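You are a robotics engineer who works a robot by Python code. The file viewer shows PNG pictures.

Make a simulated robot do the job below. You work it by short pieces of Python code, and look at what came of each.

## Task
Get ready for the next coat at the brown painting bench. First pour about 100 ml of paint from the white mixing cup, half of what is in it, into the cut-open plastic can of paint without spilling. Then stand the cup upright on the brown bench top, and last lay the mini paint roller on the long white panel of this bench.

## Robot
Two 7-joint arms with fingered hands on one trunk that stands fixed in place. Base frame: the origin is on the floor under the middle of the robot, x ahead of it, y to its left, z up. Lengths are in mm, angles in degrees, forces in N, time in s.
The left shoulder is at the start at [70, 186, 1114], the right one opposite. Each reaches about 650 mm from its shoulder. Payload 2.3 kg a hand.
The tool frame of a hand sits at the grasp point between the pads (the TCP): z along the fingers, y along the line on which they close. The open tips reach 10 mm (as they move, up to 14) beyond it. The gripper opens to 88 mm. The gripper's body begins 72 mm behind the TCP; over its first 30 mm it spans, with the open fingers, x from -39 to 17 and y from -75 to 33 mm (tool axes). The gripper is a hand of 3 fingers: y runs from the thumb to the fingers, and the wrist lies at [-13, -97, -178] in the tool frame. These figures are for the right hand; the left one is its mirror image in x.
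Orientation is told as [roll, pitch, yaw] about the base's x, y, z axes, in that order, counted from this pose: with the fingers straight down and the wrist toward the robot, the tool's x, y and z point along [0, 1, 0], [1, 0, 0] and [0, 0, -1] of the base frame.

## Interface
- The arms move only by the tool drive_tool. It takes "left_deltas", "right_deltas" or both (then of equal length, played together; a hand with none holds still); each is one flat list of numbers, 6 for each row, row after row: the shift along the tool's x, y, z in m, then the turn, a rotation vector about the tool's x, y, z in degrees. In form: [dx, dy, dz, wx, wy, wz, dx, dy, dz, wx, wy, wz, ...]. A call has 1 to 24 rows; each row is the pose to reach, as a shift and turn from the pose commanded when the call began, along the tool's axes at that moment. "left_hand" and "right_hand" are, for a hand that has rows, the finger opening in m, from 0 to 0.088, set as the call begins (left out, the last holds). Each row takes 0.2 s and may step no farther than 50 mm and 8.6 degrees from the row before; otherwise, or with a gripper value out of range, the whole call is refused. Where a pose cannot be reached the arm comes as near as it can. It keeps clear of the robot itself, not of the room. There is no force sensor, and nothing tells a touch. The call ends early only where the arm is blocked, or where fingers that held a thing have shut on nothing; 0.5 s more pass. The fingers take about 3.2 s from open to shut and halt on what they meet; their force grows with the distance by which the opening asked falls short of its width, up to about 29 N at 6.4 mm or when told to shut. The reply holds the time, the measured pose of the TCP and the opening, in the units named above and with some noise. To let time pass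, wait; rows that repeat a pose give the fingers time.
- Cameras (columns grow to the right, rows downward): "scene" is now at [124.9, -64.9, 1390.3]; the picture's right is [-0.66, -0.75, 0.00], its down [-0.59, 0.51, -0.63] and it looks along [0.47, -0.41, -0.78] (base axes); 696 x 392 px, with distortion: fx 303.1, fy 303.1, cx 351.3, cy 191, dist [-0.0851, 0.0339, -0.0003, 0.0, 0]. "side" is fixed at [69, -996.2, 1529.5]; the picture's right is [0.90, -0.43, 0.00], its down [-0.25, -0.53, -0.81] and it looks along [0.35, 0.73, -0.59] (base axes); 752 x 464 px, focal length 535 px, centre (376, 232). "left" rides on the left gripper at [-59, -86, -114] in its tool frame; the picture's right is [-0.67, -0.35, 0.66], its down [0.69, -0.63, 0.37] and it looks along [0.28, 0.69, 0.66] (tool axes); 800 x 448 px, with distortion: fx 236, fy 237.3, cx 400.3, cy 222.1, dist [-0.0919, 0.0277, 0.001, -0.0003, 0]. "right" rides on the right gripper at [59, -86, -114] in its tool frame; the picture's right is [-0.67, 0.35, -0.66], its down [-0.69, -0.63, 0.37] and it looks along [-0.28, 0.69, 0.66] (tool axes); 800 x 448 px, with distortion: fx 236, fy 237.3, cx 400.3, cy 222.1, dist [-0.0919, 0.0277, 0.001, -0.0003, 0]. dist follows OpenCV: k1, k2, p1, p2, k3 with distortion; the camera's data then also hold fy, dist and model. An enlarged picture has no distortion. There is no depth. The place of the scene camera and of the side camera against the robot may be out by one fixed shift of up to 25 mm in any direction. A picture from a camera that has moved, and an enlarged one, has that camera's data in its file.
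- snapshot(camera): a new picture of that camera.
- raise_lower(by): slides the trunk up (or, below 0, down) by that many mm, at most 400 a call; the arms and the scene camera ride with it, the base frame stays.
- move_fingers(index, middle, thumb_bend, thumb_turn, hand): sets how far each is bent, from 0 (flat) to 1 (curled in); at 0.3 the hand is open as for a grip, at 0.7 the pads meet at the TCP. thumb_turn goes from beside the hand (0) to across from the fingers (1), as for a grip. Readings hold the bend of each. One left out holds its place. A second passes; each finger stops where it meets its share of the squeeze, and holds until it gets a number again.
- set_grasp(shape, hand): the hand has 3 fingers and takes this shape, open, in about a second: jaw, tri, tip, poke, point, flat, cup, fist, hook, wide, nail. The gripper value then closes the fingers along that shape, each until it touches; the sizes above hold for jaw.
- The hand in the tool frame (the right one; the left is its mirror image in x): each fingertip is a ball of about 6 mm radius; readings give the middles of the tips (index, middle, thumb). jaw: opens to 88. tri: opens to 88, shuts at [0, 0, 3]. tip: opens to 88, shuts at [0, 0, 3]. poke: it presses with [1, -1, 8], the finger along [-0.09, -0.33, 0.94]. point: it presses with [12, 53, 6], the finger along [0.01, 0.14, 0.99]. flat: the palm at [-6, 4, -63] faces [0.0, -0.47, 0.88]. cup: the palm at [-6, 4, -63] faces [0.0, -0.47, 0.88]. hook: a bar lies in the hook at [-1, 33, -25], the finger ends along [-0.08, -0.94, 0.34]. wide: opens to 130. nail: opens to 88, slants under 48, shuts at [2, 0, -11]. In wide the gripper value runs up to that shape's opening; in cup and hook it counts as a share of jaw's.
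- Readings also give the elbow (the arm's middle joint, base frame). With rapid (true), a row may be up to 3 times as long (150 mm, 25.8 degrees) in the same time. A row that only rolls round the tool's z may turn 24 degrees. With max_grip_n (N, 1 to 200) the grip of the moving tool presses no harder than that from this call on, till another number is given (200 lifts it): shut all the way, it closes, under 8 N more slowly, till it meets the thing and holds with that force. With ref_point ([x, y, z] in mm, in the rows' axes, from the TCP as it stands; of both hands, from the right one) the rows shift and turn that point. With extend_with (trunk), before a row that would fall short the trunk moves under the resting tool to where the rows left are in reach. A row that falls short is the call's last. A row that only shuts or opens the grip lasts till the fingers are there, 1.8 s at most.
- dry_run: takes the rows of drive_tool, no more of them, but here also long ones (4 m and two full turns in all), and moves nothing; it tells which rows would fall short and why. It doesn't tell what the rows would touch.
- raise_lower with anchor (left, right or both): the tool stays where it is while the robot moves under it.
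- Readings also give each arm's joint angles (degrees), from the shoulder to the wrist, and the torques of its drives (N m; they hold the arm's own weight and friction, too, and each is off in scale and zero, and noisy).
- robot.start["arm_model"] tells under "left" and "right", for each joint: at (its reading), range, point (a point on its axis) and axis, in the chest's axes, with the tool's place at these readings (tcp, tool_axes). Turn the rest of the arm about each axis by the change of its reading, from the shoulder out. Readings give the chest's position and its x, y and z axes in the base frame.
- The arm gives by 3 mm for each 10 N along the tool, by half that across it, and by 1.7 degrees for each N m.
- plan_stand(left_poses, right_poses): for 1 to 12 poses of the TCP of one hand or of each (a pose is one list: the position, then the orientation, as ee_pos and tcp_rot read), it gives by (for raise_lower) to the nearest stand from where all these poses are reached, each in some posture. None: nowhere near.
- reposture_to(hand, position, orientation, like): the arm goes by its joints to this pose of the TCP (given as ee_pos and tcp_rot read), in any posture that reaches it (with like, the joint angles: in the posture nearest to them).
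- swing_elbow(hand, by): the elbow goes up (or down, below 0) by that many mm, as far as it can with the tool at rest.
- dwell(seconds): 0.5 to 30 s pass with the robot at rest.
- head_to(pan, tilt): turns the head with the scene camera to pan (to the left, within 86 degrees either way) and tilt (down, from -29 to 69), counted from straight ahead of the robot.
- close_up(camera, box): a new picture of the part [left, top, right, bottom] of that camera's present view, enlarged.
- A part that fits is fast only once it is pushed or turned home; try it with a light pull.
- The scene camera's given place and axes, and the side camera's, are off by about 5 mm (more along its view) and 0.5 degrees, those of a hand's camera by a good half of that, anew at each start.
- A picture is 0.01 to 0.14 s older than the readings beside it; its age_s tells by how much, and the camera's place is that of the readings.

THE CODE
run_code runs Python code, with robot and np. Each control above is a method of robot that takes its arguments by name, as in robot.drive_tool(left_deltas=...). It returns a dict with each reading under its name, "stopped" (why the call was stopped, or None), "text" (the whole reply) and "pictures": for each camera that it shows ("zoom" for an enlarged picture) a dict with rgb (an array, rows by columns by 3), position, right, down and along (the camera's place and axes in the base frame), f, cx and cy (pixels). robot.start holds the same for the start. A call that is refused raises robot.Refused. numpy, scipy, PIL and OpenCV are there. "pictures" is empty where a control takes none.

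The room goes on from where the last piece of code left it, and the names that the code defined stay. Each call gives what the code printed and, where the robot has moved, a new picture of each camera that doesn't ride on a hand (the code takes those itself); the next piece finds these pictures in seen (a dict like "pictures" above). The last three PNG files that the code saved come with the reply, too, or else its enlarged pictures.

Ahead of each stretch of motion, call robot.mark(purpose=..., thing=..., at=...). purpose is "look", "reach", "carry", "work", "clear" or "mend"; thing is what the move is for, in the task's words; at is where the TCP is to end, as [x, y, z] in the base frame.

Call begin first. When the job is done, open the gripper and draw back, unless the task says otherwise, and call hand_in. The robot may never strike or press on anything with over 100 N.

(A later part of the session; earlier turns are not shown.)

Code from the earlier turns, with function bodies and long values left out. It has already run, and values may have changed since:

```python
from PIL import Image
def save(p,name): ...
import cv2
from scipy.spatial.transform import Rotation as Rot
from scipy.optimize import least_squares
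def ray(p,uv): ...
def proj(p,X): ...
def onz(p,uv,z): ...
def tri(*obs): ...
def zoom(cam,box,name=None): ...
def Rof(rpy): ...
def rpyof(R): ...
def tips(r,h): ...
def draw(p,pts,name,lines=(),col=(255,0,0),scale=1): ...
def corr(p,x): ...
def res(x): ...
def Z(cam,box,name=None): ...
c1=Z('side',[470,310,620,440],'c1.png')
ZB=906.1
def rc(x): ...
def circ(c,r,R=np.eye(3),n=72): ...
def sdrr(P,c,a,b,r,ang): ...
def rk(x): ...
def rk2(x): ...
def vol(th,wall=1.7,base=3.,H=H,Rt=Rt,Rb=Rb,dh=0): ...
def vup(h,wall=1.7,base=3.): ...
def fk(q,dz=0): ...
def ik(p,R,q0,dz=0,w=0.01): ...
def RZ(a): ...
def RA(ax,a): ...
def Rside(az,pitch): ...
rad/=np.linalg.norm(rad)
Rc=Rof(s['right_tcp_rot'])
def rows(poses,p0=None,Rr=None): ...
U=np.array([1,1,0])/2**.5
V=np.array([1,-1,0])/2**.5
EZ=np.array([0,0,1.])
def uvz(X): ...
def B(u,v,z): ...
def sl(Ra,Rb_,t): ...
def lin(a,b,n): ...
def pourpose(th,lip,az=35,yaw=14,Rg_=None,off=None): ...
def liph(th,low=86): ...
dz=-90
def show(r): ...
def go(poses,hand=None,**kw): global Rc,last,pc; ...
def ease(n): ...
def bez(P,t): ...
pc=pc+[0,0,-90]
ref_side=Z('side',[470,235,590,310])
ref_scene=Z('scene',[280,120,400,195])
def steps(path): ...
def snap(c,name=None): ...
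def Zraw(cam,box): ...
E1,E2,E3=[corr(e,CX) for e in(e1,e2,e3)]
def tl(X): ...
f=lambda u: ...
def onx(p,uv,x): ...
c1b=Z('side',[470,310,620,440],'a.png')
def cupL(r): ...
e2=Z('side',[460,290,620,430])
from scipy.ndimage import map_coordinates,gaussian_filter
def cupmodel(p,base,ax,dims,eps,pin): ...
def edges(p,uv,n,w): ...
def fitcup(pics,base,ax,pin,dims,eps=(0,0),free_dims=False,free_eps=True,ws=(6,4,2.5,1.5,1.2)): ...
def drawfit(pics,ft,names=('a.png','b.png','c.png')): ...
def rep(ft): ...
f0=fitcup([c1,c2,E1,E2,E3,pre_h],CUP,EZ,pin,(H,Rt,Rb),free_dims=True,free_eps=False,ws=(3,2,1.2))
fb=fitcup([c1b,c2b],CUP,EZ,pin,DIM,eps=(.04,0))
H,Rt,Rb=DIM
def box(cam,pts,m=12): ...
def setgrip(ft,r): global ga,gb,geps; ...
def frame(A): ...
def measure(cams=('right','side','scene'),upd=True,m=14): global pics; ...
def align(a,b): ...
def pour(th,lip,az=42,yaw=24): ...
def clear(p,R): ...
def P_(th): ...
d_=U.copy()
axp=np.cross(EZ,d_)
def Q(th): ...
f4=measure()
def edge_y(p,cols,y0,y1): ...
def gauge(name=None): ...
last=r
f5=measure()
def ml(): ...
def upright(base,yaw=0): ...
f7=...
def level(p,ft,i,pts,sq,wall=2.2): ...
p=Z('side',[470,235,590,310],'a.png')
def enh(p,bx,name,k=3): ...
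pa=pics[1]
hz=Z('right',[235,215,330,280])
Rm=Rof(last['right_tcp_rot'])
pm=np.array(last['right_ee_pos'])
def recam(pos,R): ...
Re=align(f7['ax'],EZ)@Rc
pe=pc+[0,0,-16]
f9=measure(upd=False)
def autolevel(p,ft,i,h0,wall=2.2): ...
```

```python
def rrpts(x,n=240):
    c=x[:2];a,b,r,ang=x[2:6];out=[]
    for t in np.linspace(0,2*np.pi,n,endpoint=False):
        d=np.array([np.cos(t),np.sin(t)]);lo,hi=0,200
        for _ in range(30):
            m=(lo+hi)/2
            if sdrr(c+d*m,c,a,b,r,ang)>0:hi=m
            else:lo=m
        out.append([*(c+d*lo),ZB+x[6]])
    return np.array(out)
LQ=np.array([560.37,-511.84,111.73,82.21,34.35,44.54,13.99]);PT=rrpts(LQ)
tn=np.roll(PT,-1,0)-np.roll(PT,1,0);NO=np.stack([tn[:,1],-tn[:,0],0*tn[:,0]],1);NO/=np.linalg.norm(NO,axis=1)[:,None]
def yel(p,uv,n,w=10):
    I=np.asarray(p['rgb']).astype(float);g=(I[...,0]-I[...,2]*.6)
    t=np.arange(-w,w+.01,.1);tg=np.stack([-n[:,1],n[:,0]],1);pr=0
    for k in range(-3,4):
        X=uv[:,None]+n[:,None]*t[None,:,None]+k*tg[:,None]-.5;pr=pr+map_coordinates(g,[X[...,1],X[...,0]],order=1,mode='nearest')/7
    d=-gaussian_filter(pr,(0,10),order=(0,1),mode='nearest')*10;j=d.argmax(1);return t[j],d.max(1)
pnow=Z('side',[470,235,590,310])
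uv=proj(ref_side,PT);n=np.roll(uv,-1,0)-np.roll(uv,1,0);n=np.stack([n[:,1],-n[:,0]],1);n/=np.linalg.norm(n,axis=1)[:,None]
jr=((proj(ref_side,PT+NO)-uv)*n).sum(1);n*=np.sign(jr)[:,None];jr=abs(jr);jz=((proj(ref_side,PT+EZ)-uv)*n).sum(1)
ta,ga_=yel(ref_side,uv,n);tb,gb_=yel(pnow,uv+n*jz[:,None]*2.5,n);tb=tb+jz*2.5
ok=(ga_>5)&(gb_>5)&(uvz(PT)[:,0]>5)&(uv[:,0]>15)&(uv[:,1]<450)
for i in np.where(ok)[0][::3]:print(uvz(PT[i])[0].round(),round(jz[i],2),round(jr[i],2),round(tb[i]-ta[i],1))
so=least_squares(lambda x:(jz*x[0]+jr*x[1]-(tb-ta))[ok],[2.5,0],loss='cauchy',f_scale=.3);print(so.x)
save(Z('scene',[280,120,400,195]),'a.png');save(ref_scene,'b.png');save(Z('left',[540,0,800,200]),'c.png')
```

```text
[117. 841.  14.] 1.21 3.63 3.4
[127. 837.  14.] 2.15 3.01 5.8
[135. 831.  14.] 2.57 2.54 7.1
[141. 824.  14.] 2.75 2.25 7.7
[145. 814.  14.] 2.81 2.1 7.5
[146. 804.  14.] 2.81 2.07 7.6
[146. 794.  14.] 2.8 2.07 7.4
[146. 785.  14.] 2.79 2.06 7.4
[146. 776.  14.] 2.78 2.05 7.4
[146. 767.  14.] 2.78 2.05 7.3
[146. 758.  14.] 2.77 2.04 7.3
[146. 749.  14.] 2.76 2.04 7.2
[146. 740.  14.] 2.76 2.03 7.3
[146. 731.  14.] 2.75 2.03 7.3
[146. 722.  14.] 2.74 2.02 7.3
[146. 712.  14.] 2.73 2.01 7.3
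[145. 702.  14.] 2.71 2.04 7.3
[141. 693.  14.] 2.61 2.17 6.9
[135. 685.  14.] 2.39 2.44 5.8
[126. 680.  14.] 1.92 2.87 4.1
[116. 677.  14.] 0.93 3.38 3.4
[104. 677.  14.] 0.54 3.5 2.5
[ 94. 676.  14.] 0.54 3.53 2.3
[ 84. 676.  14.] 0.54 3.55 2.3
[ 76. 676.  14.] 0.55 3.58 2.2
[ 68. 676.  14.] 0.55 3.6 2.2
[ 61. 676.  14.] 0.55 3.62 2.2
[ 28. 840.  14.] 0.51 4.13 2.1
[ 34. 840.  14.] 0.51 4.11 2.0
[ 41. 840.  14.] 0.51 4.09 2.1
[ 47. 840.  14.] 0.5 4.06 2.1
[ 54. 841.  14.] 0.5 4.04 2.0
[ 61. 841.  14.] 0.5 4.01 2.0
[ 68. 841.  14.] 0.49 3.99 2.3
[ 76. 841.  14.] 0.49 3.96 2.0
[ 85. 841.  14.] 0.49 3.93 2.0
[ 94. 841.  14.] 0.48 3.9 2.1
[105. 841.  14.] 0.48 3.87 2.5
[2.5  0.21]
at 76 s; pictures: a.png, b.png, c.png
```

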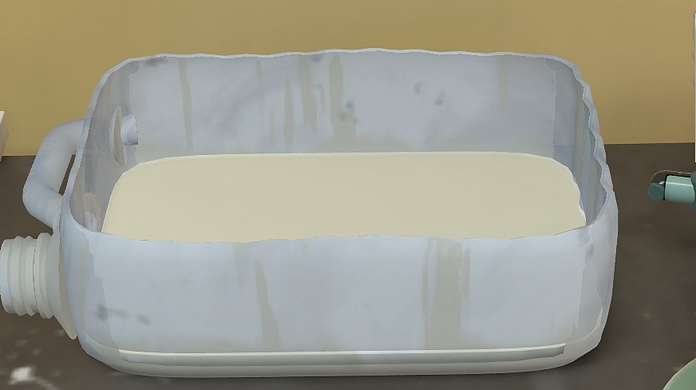

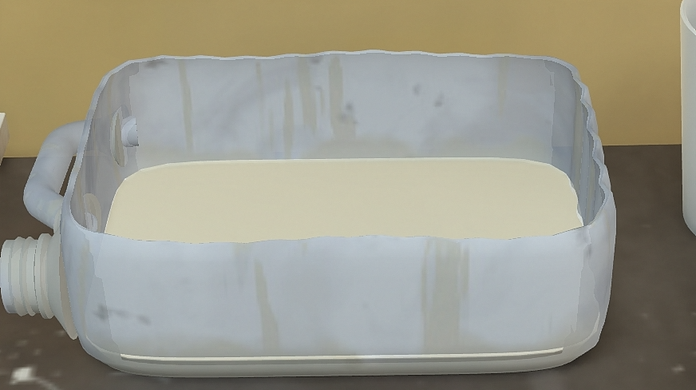

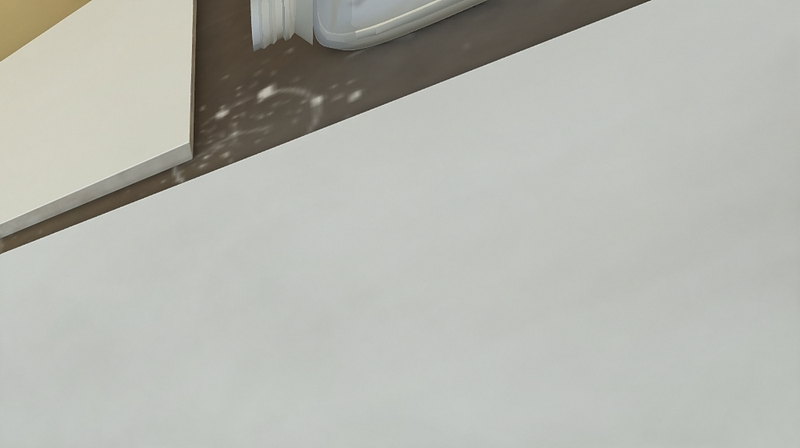

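```python
robot.mark(purpose='mend',thing='white mixing cup, to top up the short pour',at=[float(a) for a in Q(66)[0]])
r=go([(pc,Rc)],hand=0,max_grip_n=14)
geps=np.array([.045,0.]);f10=measure()
```

```text
t 79.0 stopped None pos [438.2, -677.1, 950.3] err [-1.31  1.91  1.28] rot err [ 0.08  0.15 -0.08]
 w 87.0 bend [0.31, 0.3, 0.35, 0.98] tips [[4.4, 52.3, -1.4], [-8.9, 50.3, 2.6], [0.8, -43.9, 3.1]]
 q [105.8, 35.3, -48.3, 56.0, 19.8, 26.7, 106.8] tau [5.16, -1.95, -2.11, -2.0, 0.15, 0.58, 0.02] elbow uvz [-61.52 408.71 149.4 ] chest [4.4, -3.6, 1025.0]
base uvz [-170.75  791.28    0.22] tilt 0.28 az -18.9 dims [105.9   51.91  39.98] eps [ 4.26 -0.19] off [-0.03  0.04  1.55  0.77 -0.31  1.29] rms 0.18
in tool: mid [1.28 2.6  1.92] axis [56.76  0.57 -7.8 ]
at 80 s; pictures: scene, side, a.png, b.png, c.png
```

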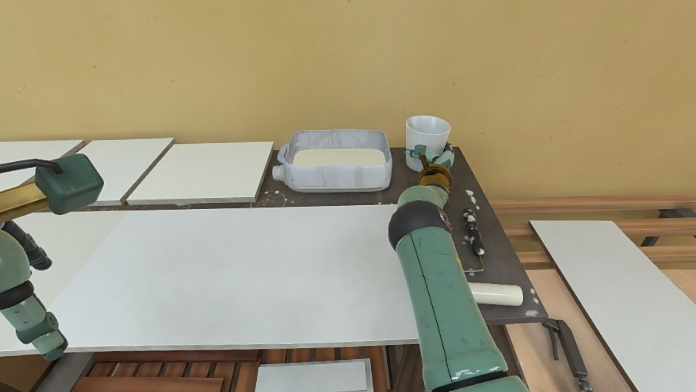

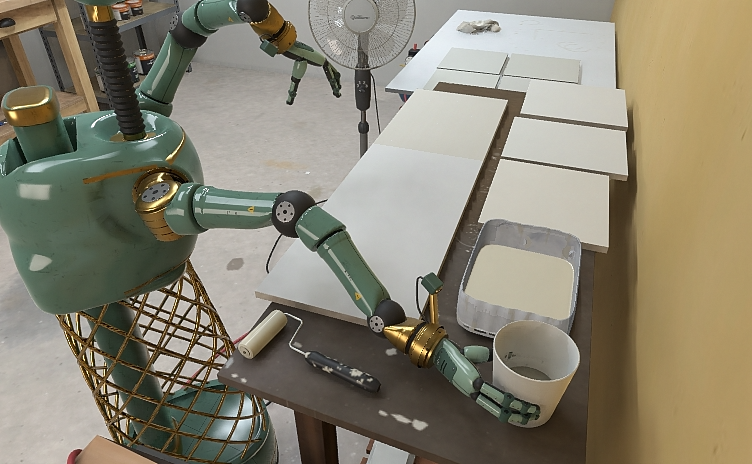

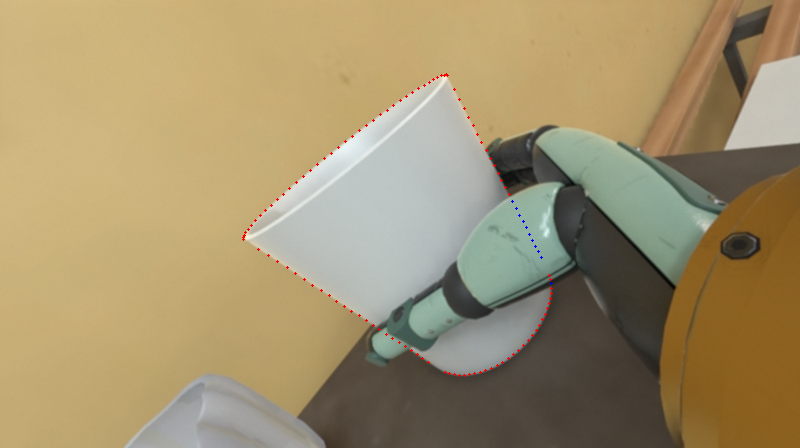

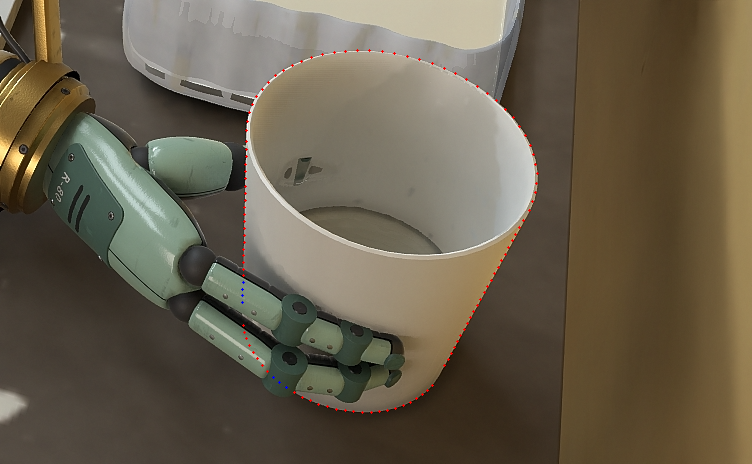

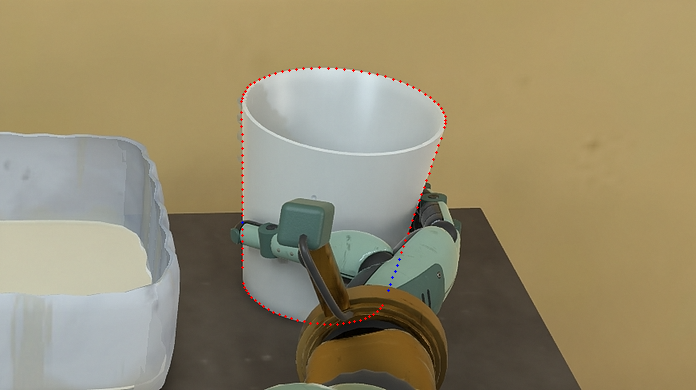

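```python
p1=pc+[0,0,25]-rad*4-U*2
r=go([(pc+(p1-pc)*t,Rc) for t in (0.05,0.2,0.45,0.75,1)])
f11=measure()
if f11['ax'][2]>np.cos(np.radians(6)) and (gb+45*ga)[2]<5 and (gb+45*ga)[0]>-5:
    def P_(th): return pour(th,B(48,755,liph(th,78)),az=45,yaw=24)
    pe,Re=P_(56);path=[]
    for t in ease(24):
        k=np.clip((t-.1)/.9,0,1);k2=np.clip((t-.3)/.7,0,1)
        R=sl(Rc,pour(56*k2**1.6+1e-6,B(0,0,0),az=45,yaw=24*k)[1],min(1,t*5))
        path.append((bez([pc,pc+[0,0,98]-V*20,pe-U*95+[0,0,34],pe],t),R))
    print([round(clear(*a)) for a in path],steps(path))
    d=robot.dry_run(right_deltas=rows(path));print(d['text'])
    if 'every row is in reach' in d['text'] and min(clear(*a) for a in path)>14:
        r=go(path);f12=measure();print([ml() for i in range(3)])
```

```text
t 81.3 stopped None pos [434.9, -677.9, 975.0] err [-0.79 -0.67  0.98] rot err [ 0.17  0.11 -0.08]
 w 85.7 bend [0.31, 0.31, 0.32, 0.98] tips [[5.6, 50.8, 0.1], [-9.4, 48.9, 4.0], [-0.7, -45.5, 2.5]]
 q [113.0, 34.4, -50.1, 60.2, 15.4, 26.3, 106.7] tau [5.23, -3.31, -2.26, -2.69, 0.26, 1.03, 0.03] elbow uvz [-64.77 403.76 175.6 ] chest [4.5, -4.2, 1025.0]
base uvz [-172.88  786.85   22.17] tilt 2.73 az -19.1 dims [105.9   51.91  39.98] eps [4.62 0.32] off [-0.39  0.18  1.26  0.66  0.59  0.35] rms 0.20
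in tool: mid [-1.52  0.75  1.99] axis [57.05  0.22 -5.38]
[50, 51, 51, 52, 51, 50, 48, 45, 43, 42, 40, 38, 35, 31, 27, 23, 19, 17, 16, 17, 19, 21, 23, 25] (np.float64(10.59717999601143), np.float64(4.967451761217717))
every row is in reach
right fingertips at the last pose, as now bent (base frame): [[523.0, -590.0, 1078.0], [516.0, -597.0, 1068.0], [502.0, -519.0, 1016.0]]
t 88.0 stopped None pos [509.3, -551.9, 1046.1] err [-1.68  2.24  2.13] rot err [-0.02 -0.04  0.01]
 w 85.4 bend [0.29, 0.31, 0.18, 0.99] tips [[4.8, 52.5, -0.1], [-10.3, 50.2, 4.1], [-0.7, -45.5, 2.5]]
 q [125.8, 9.6, -62.0, 75.9, -23.9, 25.7, 93.8] tau [5.75, -2.22, -2.69, -3.03, 0.39, 0.36, 0.11] elbow uvz [ 10.54 354.19 240.9 ] chest [5.1, -2.4, 1024.4]
base uvz [-68.34 754.09 113.83] tilt 56.43 az 43.9 dims [105.9   51.91  39.98] eps [ 4.14 -0.2 ] off [-0.42  0.25  2.38  1.06  0.32  0.04] rms 0.18
in tool: mid [-0.99  2.59  3.75] axis [57.13  0.56 -4.39]
[np.float64(93.07672378684796), np.float64(93.11479340676978), np.float64(93.20207869544954)]
at 90 s; pictures: scene, side, a.png, b.png, c.png
```

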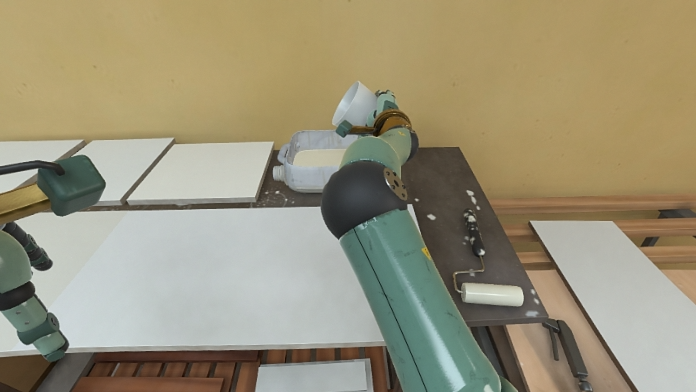

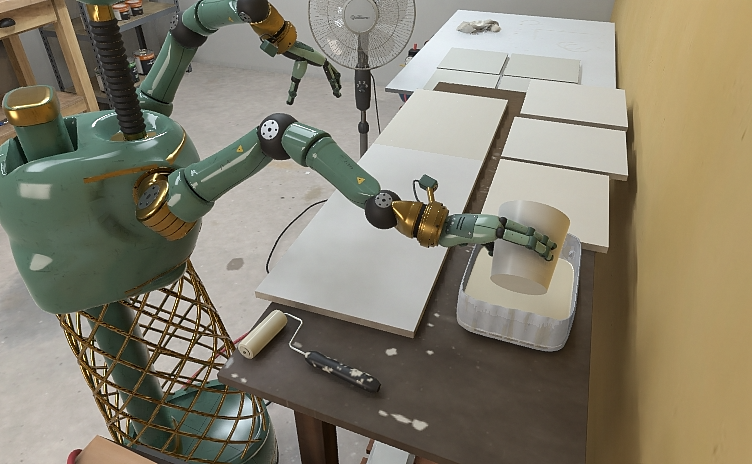

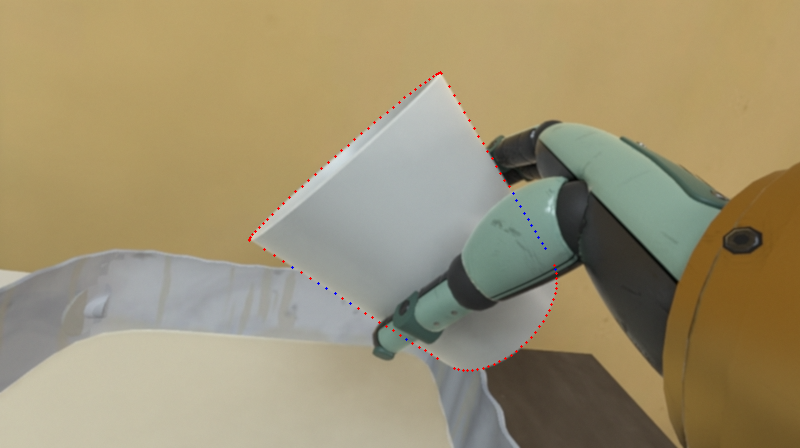

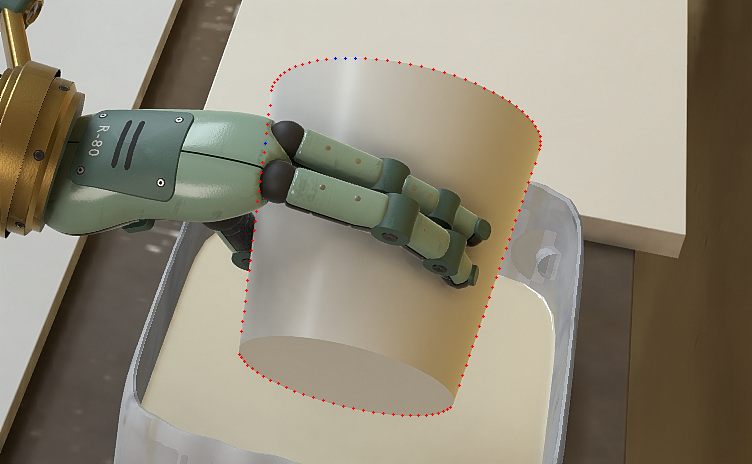

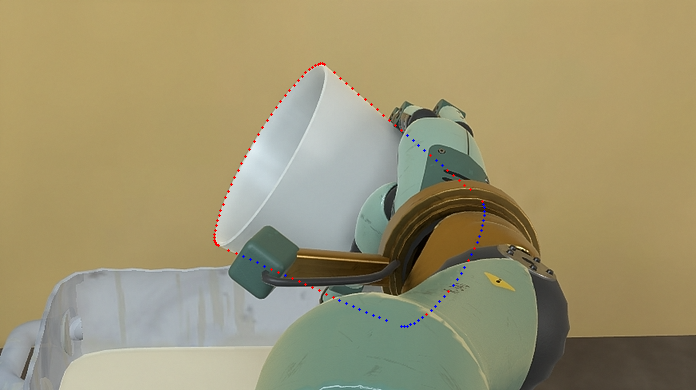

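```python
f12=measure();TH=float(np.degrees(np.arccos(f12['ax'][2])))
if (gb+45*ga)[2]<5:
    lip0=f12['base']+f12['ax']*H+RA(axp,TH)@(d_*Rt);print('lip',uvz(lip0));pour0=(pc.copy(),Rc.copy(),TH)
    print([round(clear(*Q(t))) for t in(50,56,60,65,70)])
    r=go([Q(TH+(69.3-TH)*t) for t in ease(10)]);TH=69.3;t0=r['clock']
    for i in range(8):
        m=ml();print(r['clock'],round(m,1))
        if i==2: save(Z('right',[120,170,520,448]),'d.png')
        if m>=112 or r['clock']-t0>6: break
        r=robot.dwell(seconds=0.5)
    r=go([Q(TH+(48-TH)*t) for t in ease(9)]);TH=48
    f13=measure();gauge();Image.open('d.png').save('d2.png')
```

```text
base uvz [-68.35 754.23 113.91] tilt 56.44 az 44.0 dims [105.9   51.91  39.98] eps [ 4.14 -0.19] off [-0.39  0.26  2.29  0.97  0.38  0.07] rms 0.17
in tool: mid [-0.95  2.7   3.76] axis [57.13  0.5  -4.44]
lip [[ 48.58 755.78 129.21]]
[28, 25, 24, 23, 21]
t 92.8 stopped None pos [515.1, -549.2, 1039.9] err [-0.46  0.35  0.88] rot err [ 0.    0.12 -0.17]
 w 85.8 bend [0.31, 0.31, 0.19, 0.98] tips [[4.9, 51.3, 1.0], [-9.8, 47.6, 3.0], [-0.2, -44.5, 3.3]]
 q [121.3, 5.7, -66.1, 74.9, -24.0, 22.8, 88.8] tau [6.76, -2.74, -3.26, -2.26, 0.36, 0.24, 0.04] elbow uvz [ 25.67 350.37 230.  ] chest [5.2, -2.3, 1024.4]
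92.8 99.3
93.7 100.5
94.5 105.2
95.7 107.8
96.5 109.0
97.3 112.6
t 99.8 stopped None pos [510.4, -553.2, 1047.0] err [-0.29  1.23  1.34] rot err [ 0.17 -0.13 -0.2 ]
 w 85.8 bend [0.31, 0.31, 0.19, 0.98] tips [[4.9, 51.3, 1.0], [-9.8, 47.6, 3.0], [-0.2, -44.5, 3.3]]
 q [128.7, 12.4, -58.0, 76.0, -22.5, 26.2, 95.1] tau [6.08, -3.27, -2.57, -2.65, 0.42, 0.6, 0.07] elbow uvz [ -2.62 353.62 246.9 ] chest [5.0, -2.5, 1024.4]
base uvz [-63.68 753.72 109.41] tilt 47.73 az 42.5 dims [105.9   51.91  39.98] eps [ 4.44 -0.25] off [-0.89  0.63  1.87  0.78  0.56  0.07] rms 0.17
in tool: mid [-0.67  1.56  2.85] axis [57.15  1.12 -3.93]
rise px 9.59 mm 3.21 ml 112
at 101 s; pictures: scene, side, b.png, c.png, d2.png
```

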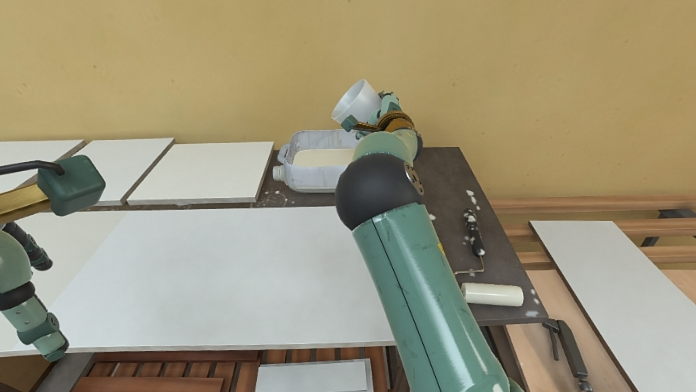

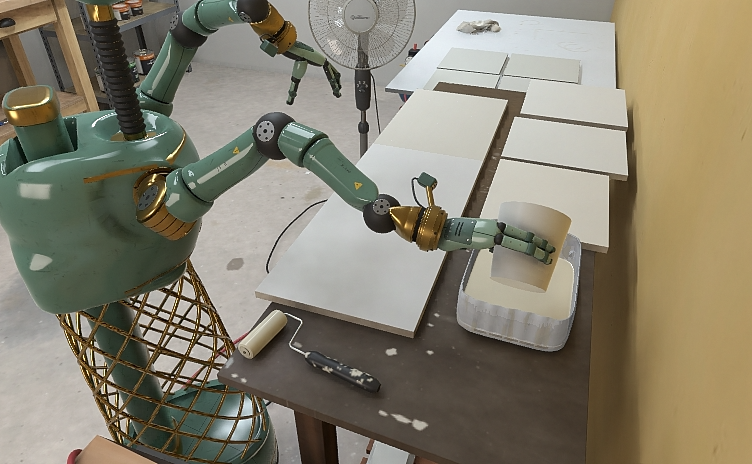

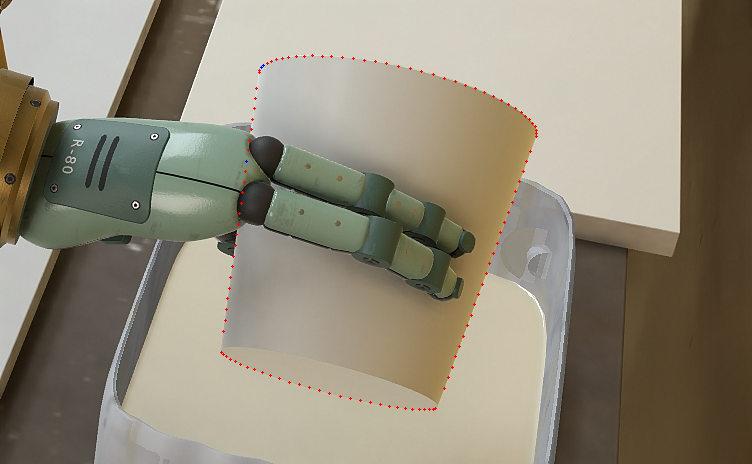

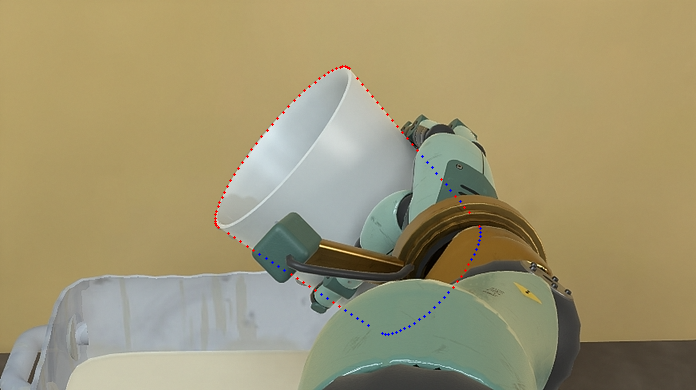

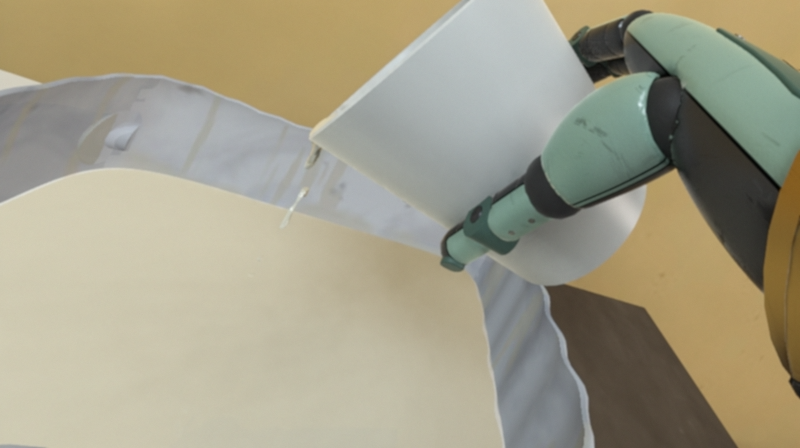

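```python
PL=B(-175,790,0)
pe,Re=upright(PL+[0,0,12]);Re=RA(Re@[0,-1,0],1.2)@Re
print('pitch',np.degrees(np.arcsin(-Re[2,2])))
robot.mark(purpose='carry',thing='white mixing cup',at=[float(a) for a in pe-[0,0,12]])
path=[(bez([pc,pc-U*70+[0,0,38],pe+[0,0,125]-V*15,pe],t),sl(Rc,Re,1-(1-min(1,t/.75))**2)) for t in ease(24)]
print([round(clear(*a)) for a in path],steps(path))
print('flange, wrist',uvz([pe+Re@[-13,-45,-108],pe+Re@[-13,-97,-178]]))
d=robot.dry_run(right_deltas=rows(path));print(d['text'])
if 'every row is in reach' in d['text'] and min(clear(*a) for a in path)>13:
    r=go(path);f14=measure();print(ml());print(autolevel(pics[1],f14,1,25))
```

```text
pitch 5.135553051779196
[28, 27, 26, 26, 27, 27, 29, 31, 33, 36, 38, 40, 42, 43, 45, 46, 49, 52, 54, 55, 55, 54, 53, 53] (np.float64(11.481351849381781), np.float64(4.696782035864555))
flange, wrist [[-169.31  669.3    53.67]
 [-144.09  585.99   58.92]]
every row is in reach
right fingertips at the last pose, as now bent (base frame): [[412.0, -725.0, 971.0], [414.0, -723.0, 956.0], [454.0, -639.0, 964.0]]
t 106.2 stopped None pos [432.8, -678.3, 965.2] err [-0.21  1.44  1.27] rot err [-0.31 -0.01  0.17]
 w 85.8 bend [0.31, 0.31, 0.2, 0.98] tips [[4.9, 51.3, 1.0], [-9.4, 49.1, 3.2], [-0.2, -44.5, 3.3]]
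 q [106.8, 34.7, -50.9, 58.4, 18.5, 30.1, 110.8] tau [5.06, -1.97, -2.38, -2.88, 0.26, 0.79, 0.03] elbow uvz [-59.26 408.42 155.4 ] chest [5.3, -4.0, 1023.6]
base uvz [-176.78  788.11   13.59] tilt 1.92 az -16.9 dims [105.9   51.91  39.98] eps [ 4.57 -0.06] off [-0.24 -0.32  0.98  0.14 -0.25  1.2 ] rms 0.16
in tool: mid [-0.39  3.61  2.74] axis [57.21  1.13 -3.09]
108.39685738426832
(np.float64(24.382072494644223), np.float64(103.89356245069709), array([ 0.95,  0.6 ,  1.07,  0.71,  0.07,  0.25, -0.26, -0.51, -0.05, -0.16, -0.56, -0.4 , -0.67, -1.07]))
at 107 s; pictures: scene, side, a.png, b.png, c.png
```

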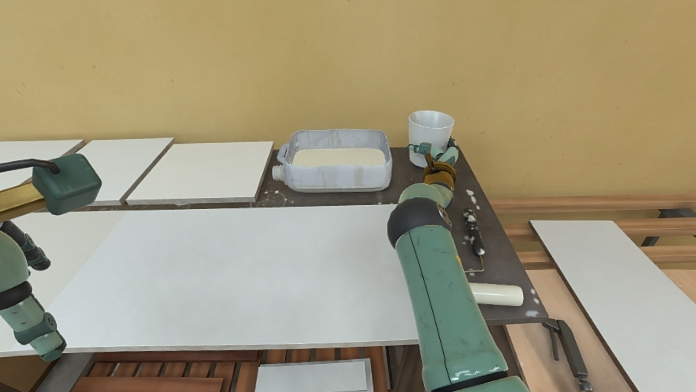

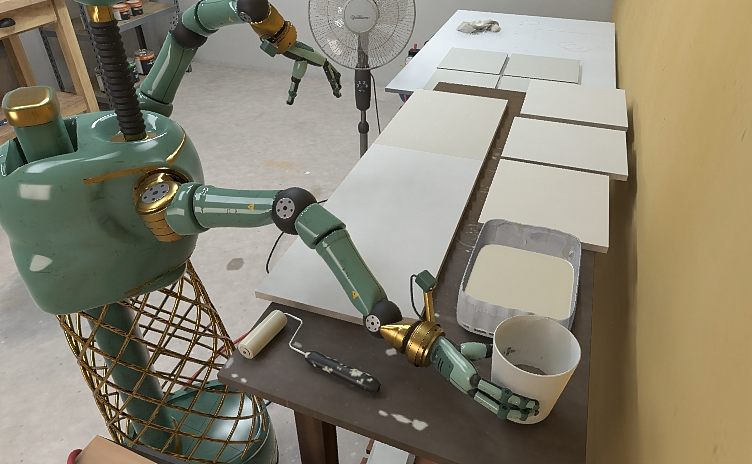

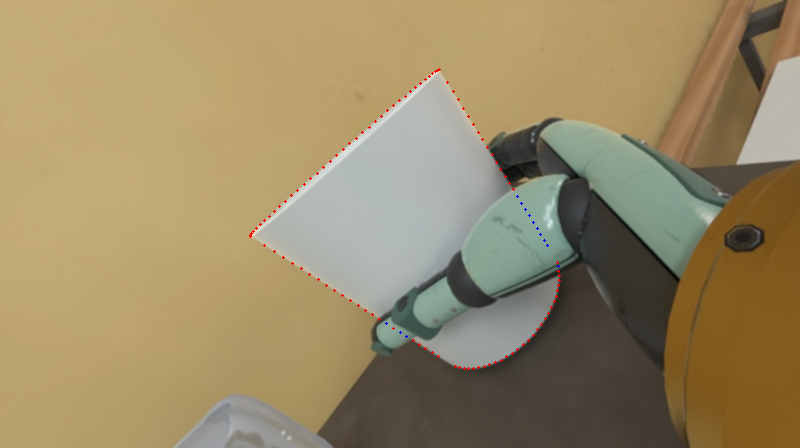

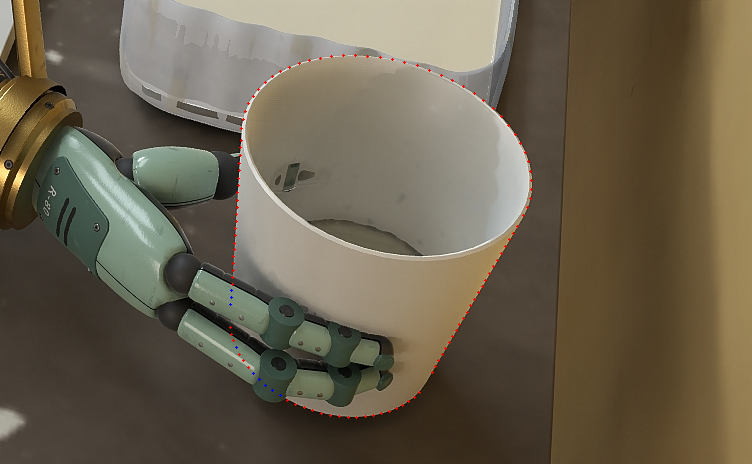

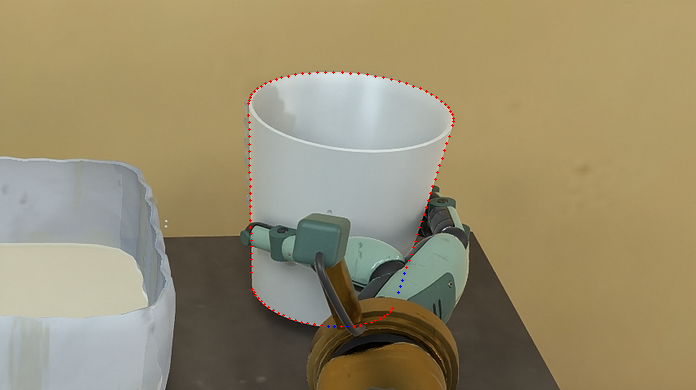

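```python
pe=pc+[0,0,-13.5];Re=RA(Rc@[0,1,0],0.6)@Rc;print(np.degrees(np.arcsin(-Re[2,2])),uvz(pe+Re@[-13,-45,-108]))
r=go([(pc+(pe-pc)*t,sl(Rc,Re,t)) for t in(.15,.38,.6,.78,.91,1)])
f15=measure()
if f15['base'][2]-ZB<1.6:
    robot.mark(purpose='clear',thing='white mixing cup',at=[float(a) for a in pc-rad*85+[0,0,40]])
    r=go([(pc,Rc)],hand=122);geps=np.array([0,0.]);f16=measure(upd=False);print(autolevel(pics[1],f16,1,25))
```

```text
4.535669262662126 [[-169.31  669.35   39.04]]
t 108.7 stopped None pos [433.1, -678.5, 952.7] err [0.09 1.24 2.27] rot err [ 0.1  -0.09  0.17]
 w 86.0 bend [0.31, 0.31, 0.2, 0.98] tips [[3.5, 50.9, 0.5], [-9.4, 49.1, 3.2], [-0.2, -44.5, 3.3]]
 q [103.8, 35.3, -49.2, 57.3, 20.7, 31.5, 110.4] tau [5.17, -1.28, -2.34, -2.63, 0.14, 0.87, 0.06] elbow uvz [-63.29 408.92 145.2 ] chest [5.4, -4.0, 1023.6]
base uvz [-175.34  788.49    1.08] tilt 1.44 az -62.6 dims [105.9   51.91  39.98] eps [ 4.42 -0.17] off [-0.39 -0.58  1.08  0.44 -0.47  1.46] rms 0.15
in tool: mid [-0.38  3.24  2.63] axis [57.17  1.88 -3.35]
t 110.7 stopped None pos [433.1, -678.4, 952.5] err [0.09 1.34 2.07] rot err [ 0.1  -0.09  0.17]
 w 122.9 bend [0.17, 0.19, 0.0, 1.0] tips [[4.6, 67.4, -8.4], [-10.4, 66.6, -7.5], [-0.5, -68.3, -10.5]]
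 q [103.6, 35.4, -49.1, 56.9, 20.9, 31.3, 110.3] tau [4.88, -1.77, -2.12, -1.79, 0.1, 0.59, -0.01] elbow uvz [-60.25 408.14 143.  ] chest [5.0, -3.5, 1023.6]
base uvz [-174.87  788.95   -0.25] tilt 0.12 az 31.1 dims [105.9   51.91  39.98] eps [-0.12 -0.12] off [-0.39 -1.    1.08  0.4  -0.23  1.23] rms 0.16
(np.float64(24.61866914382321), np.float64(105.11508244517451), array([ 1.34,  1.36,  1.11,  1.52,  0.46,  0.32,  0.32, -0.36, -0.36, -0.23, -0.63, -0.89, -1.01, -1.39, -1.62]))
at 111 s; pictures: scene, side, a.png, b.png, c.png
```

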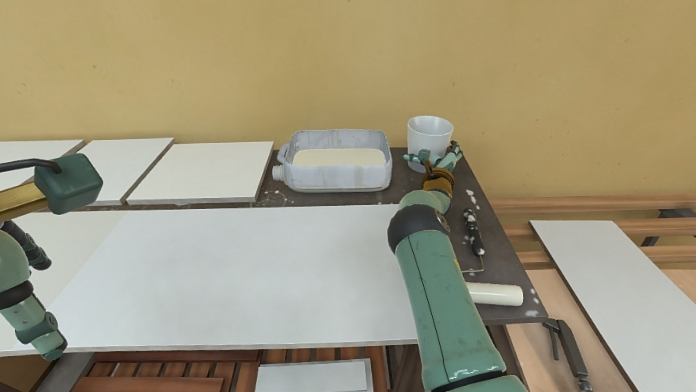

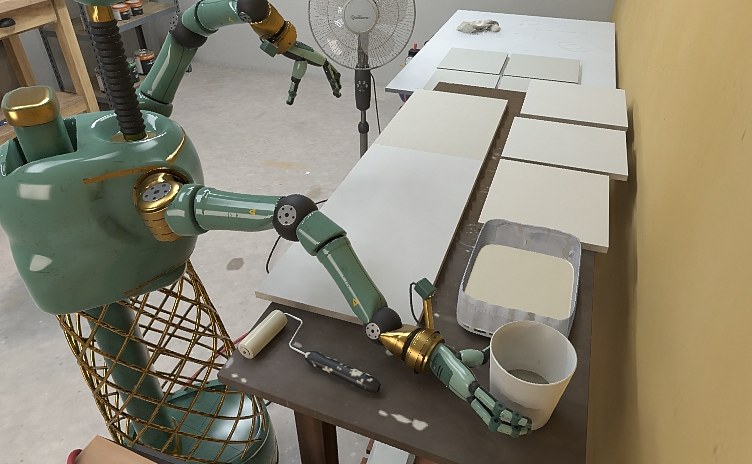

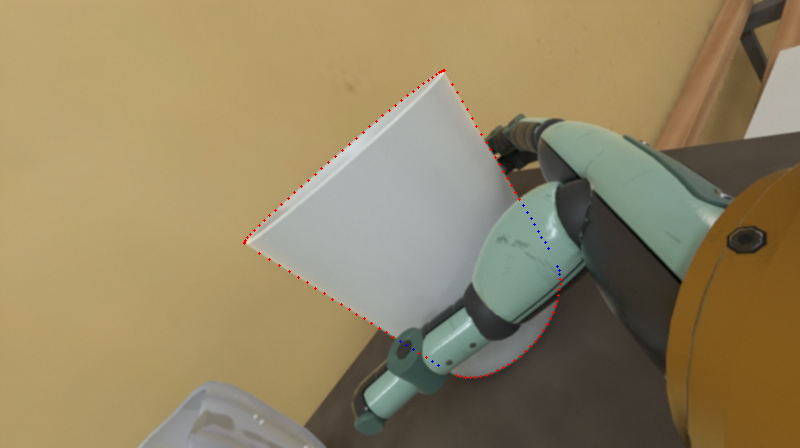

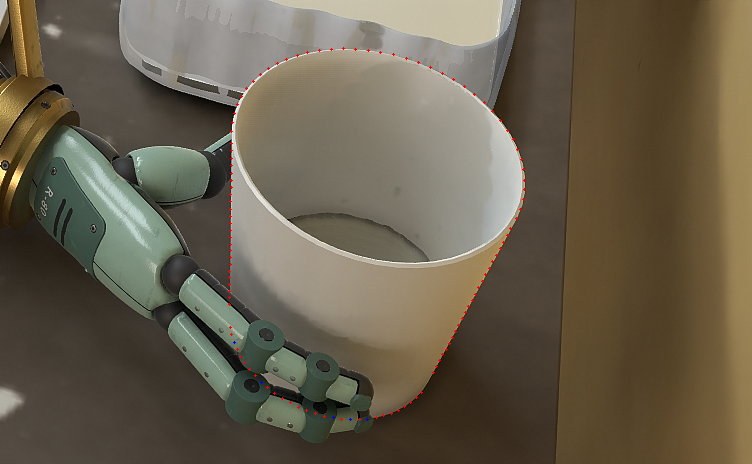

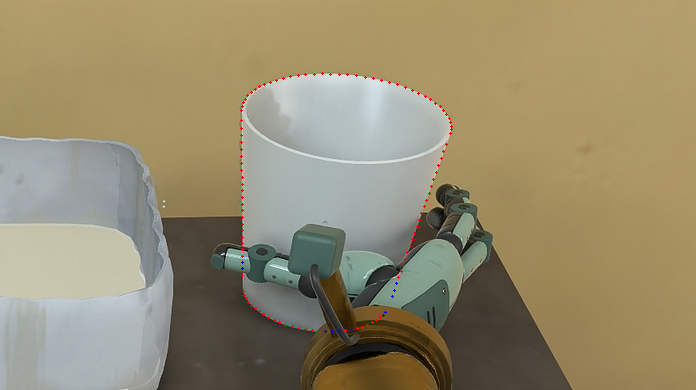

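```python
CUP2=f16['base'].copy()
ha=np.array([201.6,-486.8,918.2]);hb=np.array([273.3,-584.5,916.2]);hd=(hb-ha)/np.linalg.norm(hb-ha)
g=ha+hd*26
w1=Z('side',[280,335,400,405]);w2=Z('scene',[440,200,510,280]);ww=np.cross(hd,EZ)
for p,n in((w1,'a.png'),(w2,'b.png')): draw(p,[g],n,[np.array([ha,hb]),circ(g,10.5,frame(hd)),circ(ha+hd*80,10.5,frame(hd))],scale=1.3)
azh=np.degrees(np.arctan2(hd[1],hd[0]));Rr=Rside(azh,82);pr=g+[0,0,1.0]
print(uvz(pr),azh)
pb=pc-Rc@[0,10,78]+[0,0,36];Rbk=Rside(-28,17)
path1=[(bez([pc,pc-Rc@[0,2,36]+[0,0,14],pb],t),sl(Rc,Rbk,t)) for t in(.08,.24,.46,.72,1)]
ph=pr-Rr[:,2]*55
path2=[(bez([pb,pb-rad*80+[0,0,32],ph+[0,0,55]+hd*20,ph],t),sl(Rbk,Rr,t)) for t in np.sin(np.linspace(0,1,17)[1:]*1.3)/np.sin(1.3)]
q=np.array(last['right_joint angles'])
for p,R in path1+path2+[(pr,Rr)]:
    q,e=ik(p,R,q,dz);_,_,pts=fk(q,dz)
    TT=p+np.array([[4.6,67,-8],[-10,66,-7],[0,-68,-9],[-4,-39,-42]])@R.T
    print(q.round(),round(e,1),uvz(p)[0].round(),'fl',uvz(p+R@[-13,-45,-108])[0].round(),'el',uvz(pts[3])[0].round(),(np.linalg.norm(TT[:,:2]-CUP2[:2],axis=1)-(Rb+(Rt-Rb)*(TT[:,2]-ZB)/H)).round(),uvz(TT[2]).round())
print(steps(path1+path2),robot.dry_run(right_deltas=rows(path1+path2+[(pr,Rr),(pr+[0,0,70]+U*80,Rr),(pr+[0,0,15]+U*190-V*12,Rr)]))['text'])
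```

```text
[[-205.61  512.47   12.67]] -53.72582838726192
[103.  36. -49.  56.  21.  29. 110.] 0.0 [-176.  781.   47.] fl [-170.  664.   44.] el [-63. 409. 143.] [21. 22. 26. 19.] [[-115.  750.   47.]]
[109.  33. -51.  64.  16.  31. 111.] 0.0 [-179.  770.   53.] fl [-173.  652.   54.] el [-58. 405. 163.] [23. 25. 30. 28.] [[-118.  739.   53.]]
[116.  31. -53.  73.  11.  31. 111.] 0.0 [-183.  754.   62.] fl [-175.  636.   68.] el [-53. 398. 188.] [29. 31. 37. 42.] [[-122.  723.   63.]]
[124.  27. -56.  82.   6.  31. 111.] 0.0 [-187.  733.   73.] fl [-178.  617.   85.] el [-50. 386. 215.] [40. 43. 50. 59.] [[-125.  704.   75.]]
[132.  23. -60.  91.   1.  30. 110.] 0.0 [-191.  710.   86.] fl [-180.  595.  105.] el [-47. 370. 242.] [55. 58. 66. 79.] [[-129.  682.   89.]]
[137.  18. -62.  97.  -2.  23. 109.] 0.0 [-189.  690.   94.] fl [-174.  577.  124.] el [-39. 352. 264.] [68. 73. 83. 97.] [[-126.  664.   99.]]
[142.  14. -63. 101.  -4.  15. 108.] 0.0 [-189.  669.  100.] fl [-169.  560.  140.] el [-34. 334. 281.] [ 85.  91. 100. 114.] [[-124.  646.  107.]]
[146.  10. -64. 103.  -6.   7. 106.] 0.0 [-189.  647.  105.] fl [-166.  544.  155.] el [-31. 316. 295.] [104. 111. 117. 132.] [[-124.  627.  113.]]
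[149.   7. -64. 105.  -8.  -1. 105.] 0.0 [-190.  627.  108.] fl [-163.  529.  167.] el [-28. 301. 305.] [123. 132. 133. 149.] [[-125.  610.  117.]]
[152.   4. -65. 106.  -9.  -9. 103.] 0.0 [-192.  607.  109.] fl [-162.  516.  177.] el [-27. 288. 313.] [143. 153. 149. 164.] [[-126.  593.  120.]]
[154.   2. -65. 106. -10. -16. 101.] 0.0 [-194.  589.  109.] fl [-161.  504.  185.] el [-26. 278. 317.] [162. 173. 163. 179.] [[-128.  577.  121.]]
[155.   1. -65. 106. -11. -23. 100.] 0.0 [-197.  572.  108.] fl [-160.  495.  190.] el [-25. 272. 320.] [180. 191. 176. 191.] [[-130.  564.  120.]]
[156.   0. -65. 105. -11. -29.  98.] 0.0 [-199.  557.  106.] fl [-160.  488.  193.] el [-24. 269. 321.] [196. 208. 188. 202.] [[-131.  551.  117.]]
[155.  -0. -65. 104. -12. -34.  97.] 0.0 [-201.  544.  102.] fl [-160.  483.  194.] el [-23. 268. 321.] [211. 223. 198. 212.] [[-133.  541.  114.]]
[155.  -0. -65. 103. -12. -39.  97.] 0.0 [-202.  534.   97.] fl [-159.  480.  193.] el [-22. 270. 320.] [223. 235. 207. 219.] [[-135.  533.  109.]]
[154.   0. -65. 102. -12. -42.  96.] 0.0 [-203.  525.   92.] fl [-159.  478.  191.] el [-21. 273. 318.] [233. 245. 214. 225.] [[-136.  527.  103.]]
[153.   1. -65. 101. -13. -46.  95.] 0.0 [-204.  518.   87.] fl [-158.  478.  188.] el [-21. 278. 316.] [241. 254. 219. 229.] [[-136.  522.   98.]]
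[152.   2. -65. 100. -13. -49.  95.] 0.0 [-205.  513.   81.] fl [-158.  479.  184.] el [-20. 283. 313.] [247. 260. 223. 232.] [[-137.  518.   92.]]
[151.   3. -64.  99. -13. -51.  95.] 0.0 [-205.  509.   76.] fl [-157.  480.  180.] el [-20. 288. 310.] [252. 265. 226. 234.] [[-137.  516.   86.]]
[150.   4. -64.  98. -13. -53.  95.] 0.0 [-205.  507.   71.] fl [-156.  482.  176.] el [-20. 293. 307.] [255. 268. 228. 235.] [[-137.  515.   81.]]
[149.   4. -64.  97. -13. -54.  95.] 0.0 [-204.  505.   67.] fl [-156.  484.  172.] el [-20. 298. 305.] [258. 271. 229. 236.] [[-137.  514.   76.]]
[141.   8. -61. 100. -11. -45. 100.] 0.0 [-206.  512.   13.] fl [-157.  492.  118.] el [-15. 323. 284.] [257. 270. 227. 234.] [[-138.  522.   22.]]
(np.float64(26.92340862028702), np.float64(5.844165261070818)) every row is in reach
right fingertips at the last pose, as now bent (base frame): [[290.0, -406.0, 944.0], [282.0, -394.0, 941.0], [396.0, -322.0, 945.0]]
at 111 s; pictures: scene, side, a.png, b.png
```

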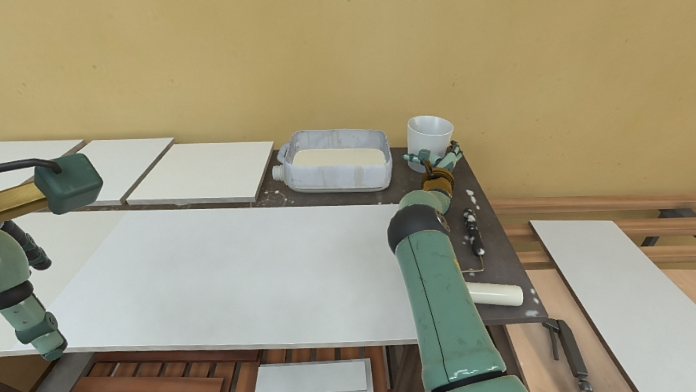

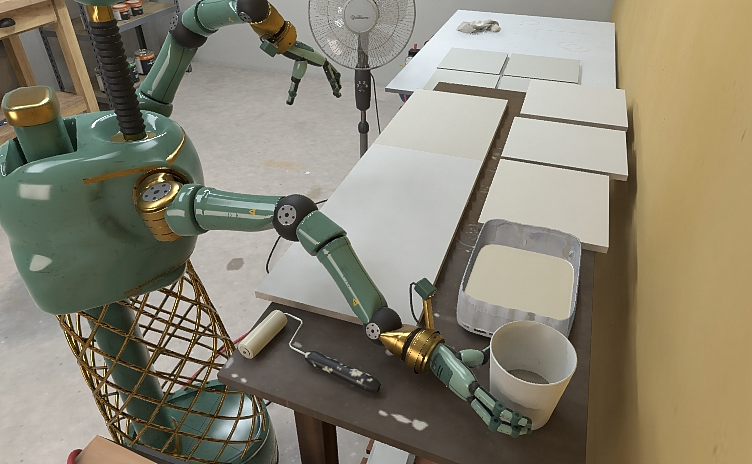

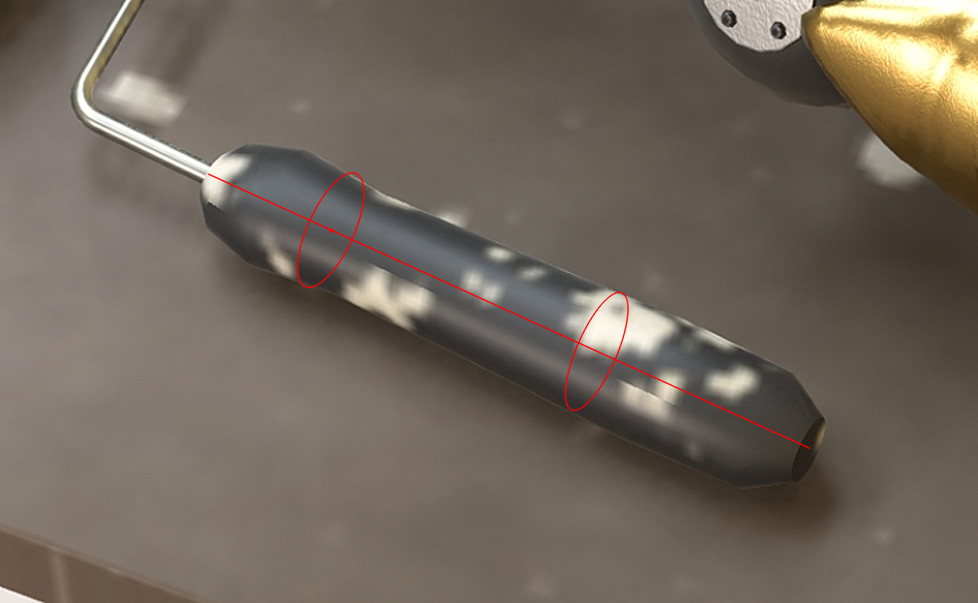

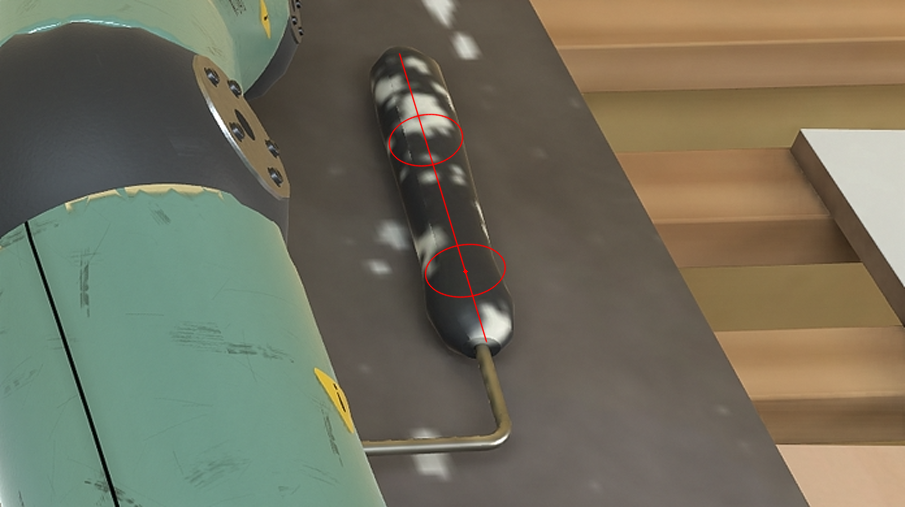

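```python
Rr=Rside(azh,86);pr=np.array([g[0],g[1],ZB+17.5]);ph=pr-Rr[:,2]*42
path2=[(bez([pb,pb-rad*80+[0,0,32],ph+[0,0,55]+hd*20,ph],t),sl(Rbk,Rr,t)) for t in np.sin(np.linspace(0,1,17)[1:]*1.3)/np.sin(1.3)]
r=go(path1)
if not r['stopped']:
    robot.mark(purpose='reach',thing='mini paint roller',at=[float(a) for a in pr])
    r=go(path2,hand=48)
    w1=Z('side',[230,270,420,410]);w2=Z('scene',[420,180,540,310]);w3=Z('right',[250,130,500,340])
    for p,n in((w1,'a.png'),(w2,'b.png'),(w3,'c.png')): draw(p,list(tips(r,'right'))+list(tips(r,'right')+pr-pc),n,[np.array([ha,hb]),circ(g,10.5,frame(hd))],scale=1.2)
```

```text
t 112.3 stopped None pos [365.1, -636.1, 994.5] err [-1.76  1.54  2.09] rot err [-0.05 -0.09 -0.  ]
 w 122.9 bend [0.17, 0.19, 0.0, 1.0] tips [[4.6, 67.4, -8.4], [-10.4, 66.6, -7.5], [0.9, -67.8, -10.3]]
 q [131.8, 21.9, -61.0, 93.9, -0.2, 31.5, 113.0] tau [4.11, -4.0, -2.26, -1.81, 0.21, 0.59, -0.01] elbow uvz [-42.64 369.32 245.8 ] chest [3.0, -3.7, 1025.0]
t 116.7 stopped None pos [214.1, -504.0, 965.8] err [-1.15  1.4   0.3 ] rot err [-0.14  0.02 -0.07]
 w 48.9 bend [0.48, 0.48, 0.47, 1.0] tips [[4.7, 29.8, 3.2], [-10.0, 29.9, 2.7], [0.2, -30.3, 3.1]]
 q [149.1, 8.1, -61.0, 93.5, -16.3, -58.4, 96.0] tau [3.29, -2.99, -1.52, -2.2, -0.25, 0.04, 0.02] elbow uvz [-31.32 303.7  304.5 ] chest [3.8, -2.9, 1025.4]
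at 117 s; pictures: scene, side, a.png, b.png, c.png
```

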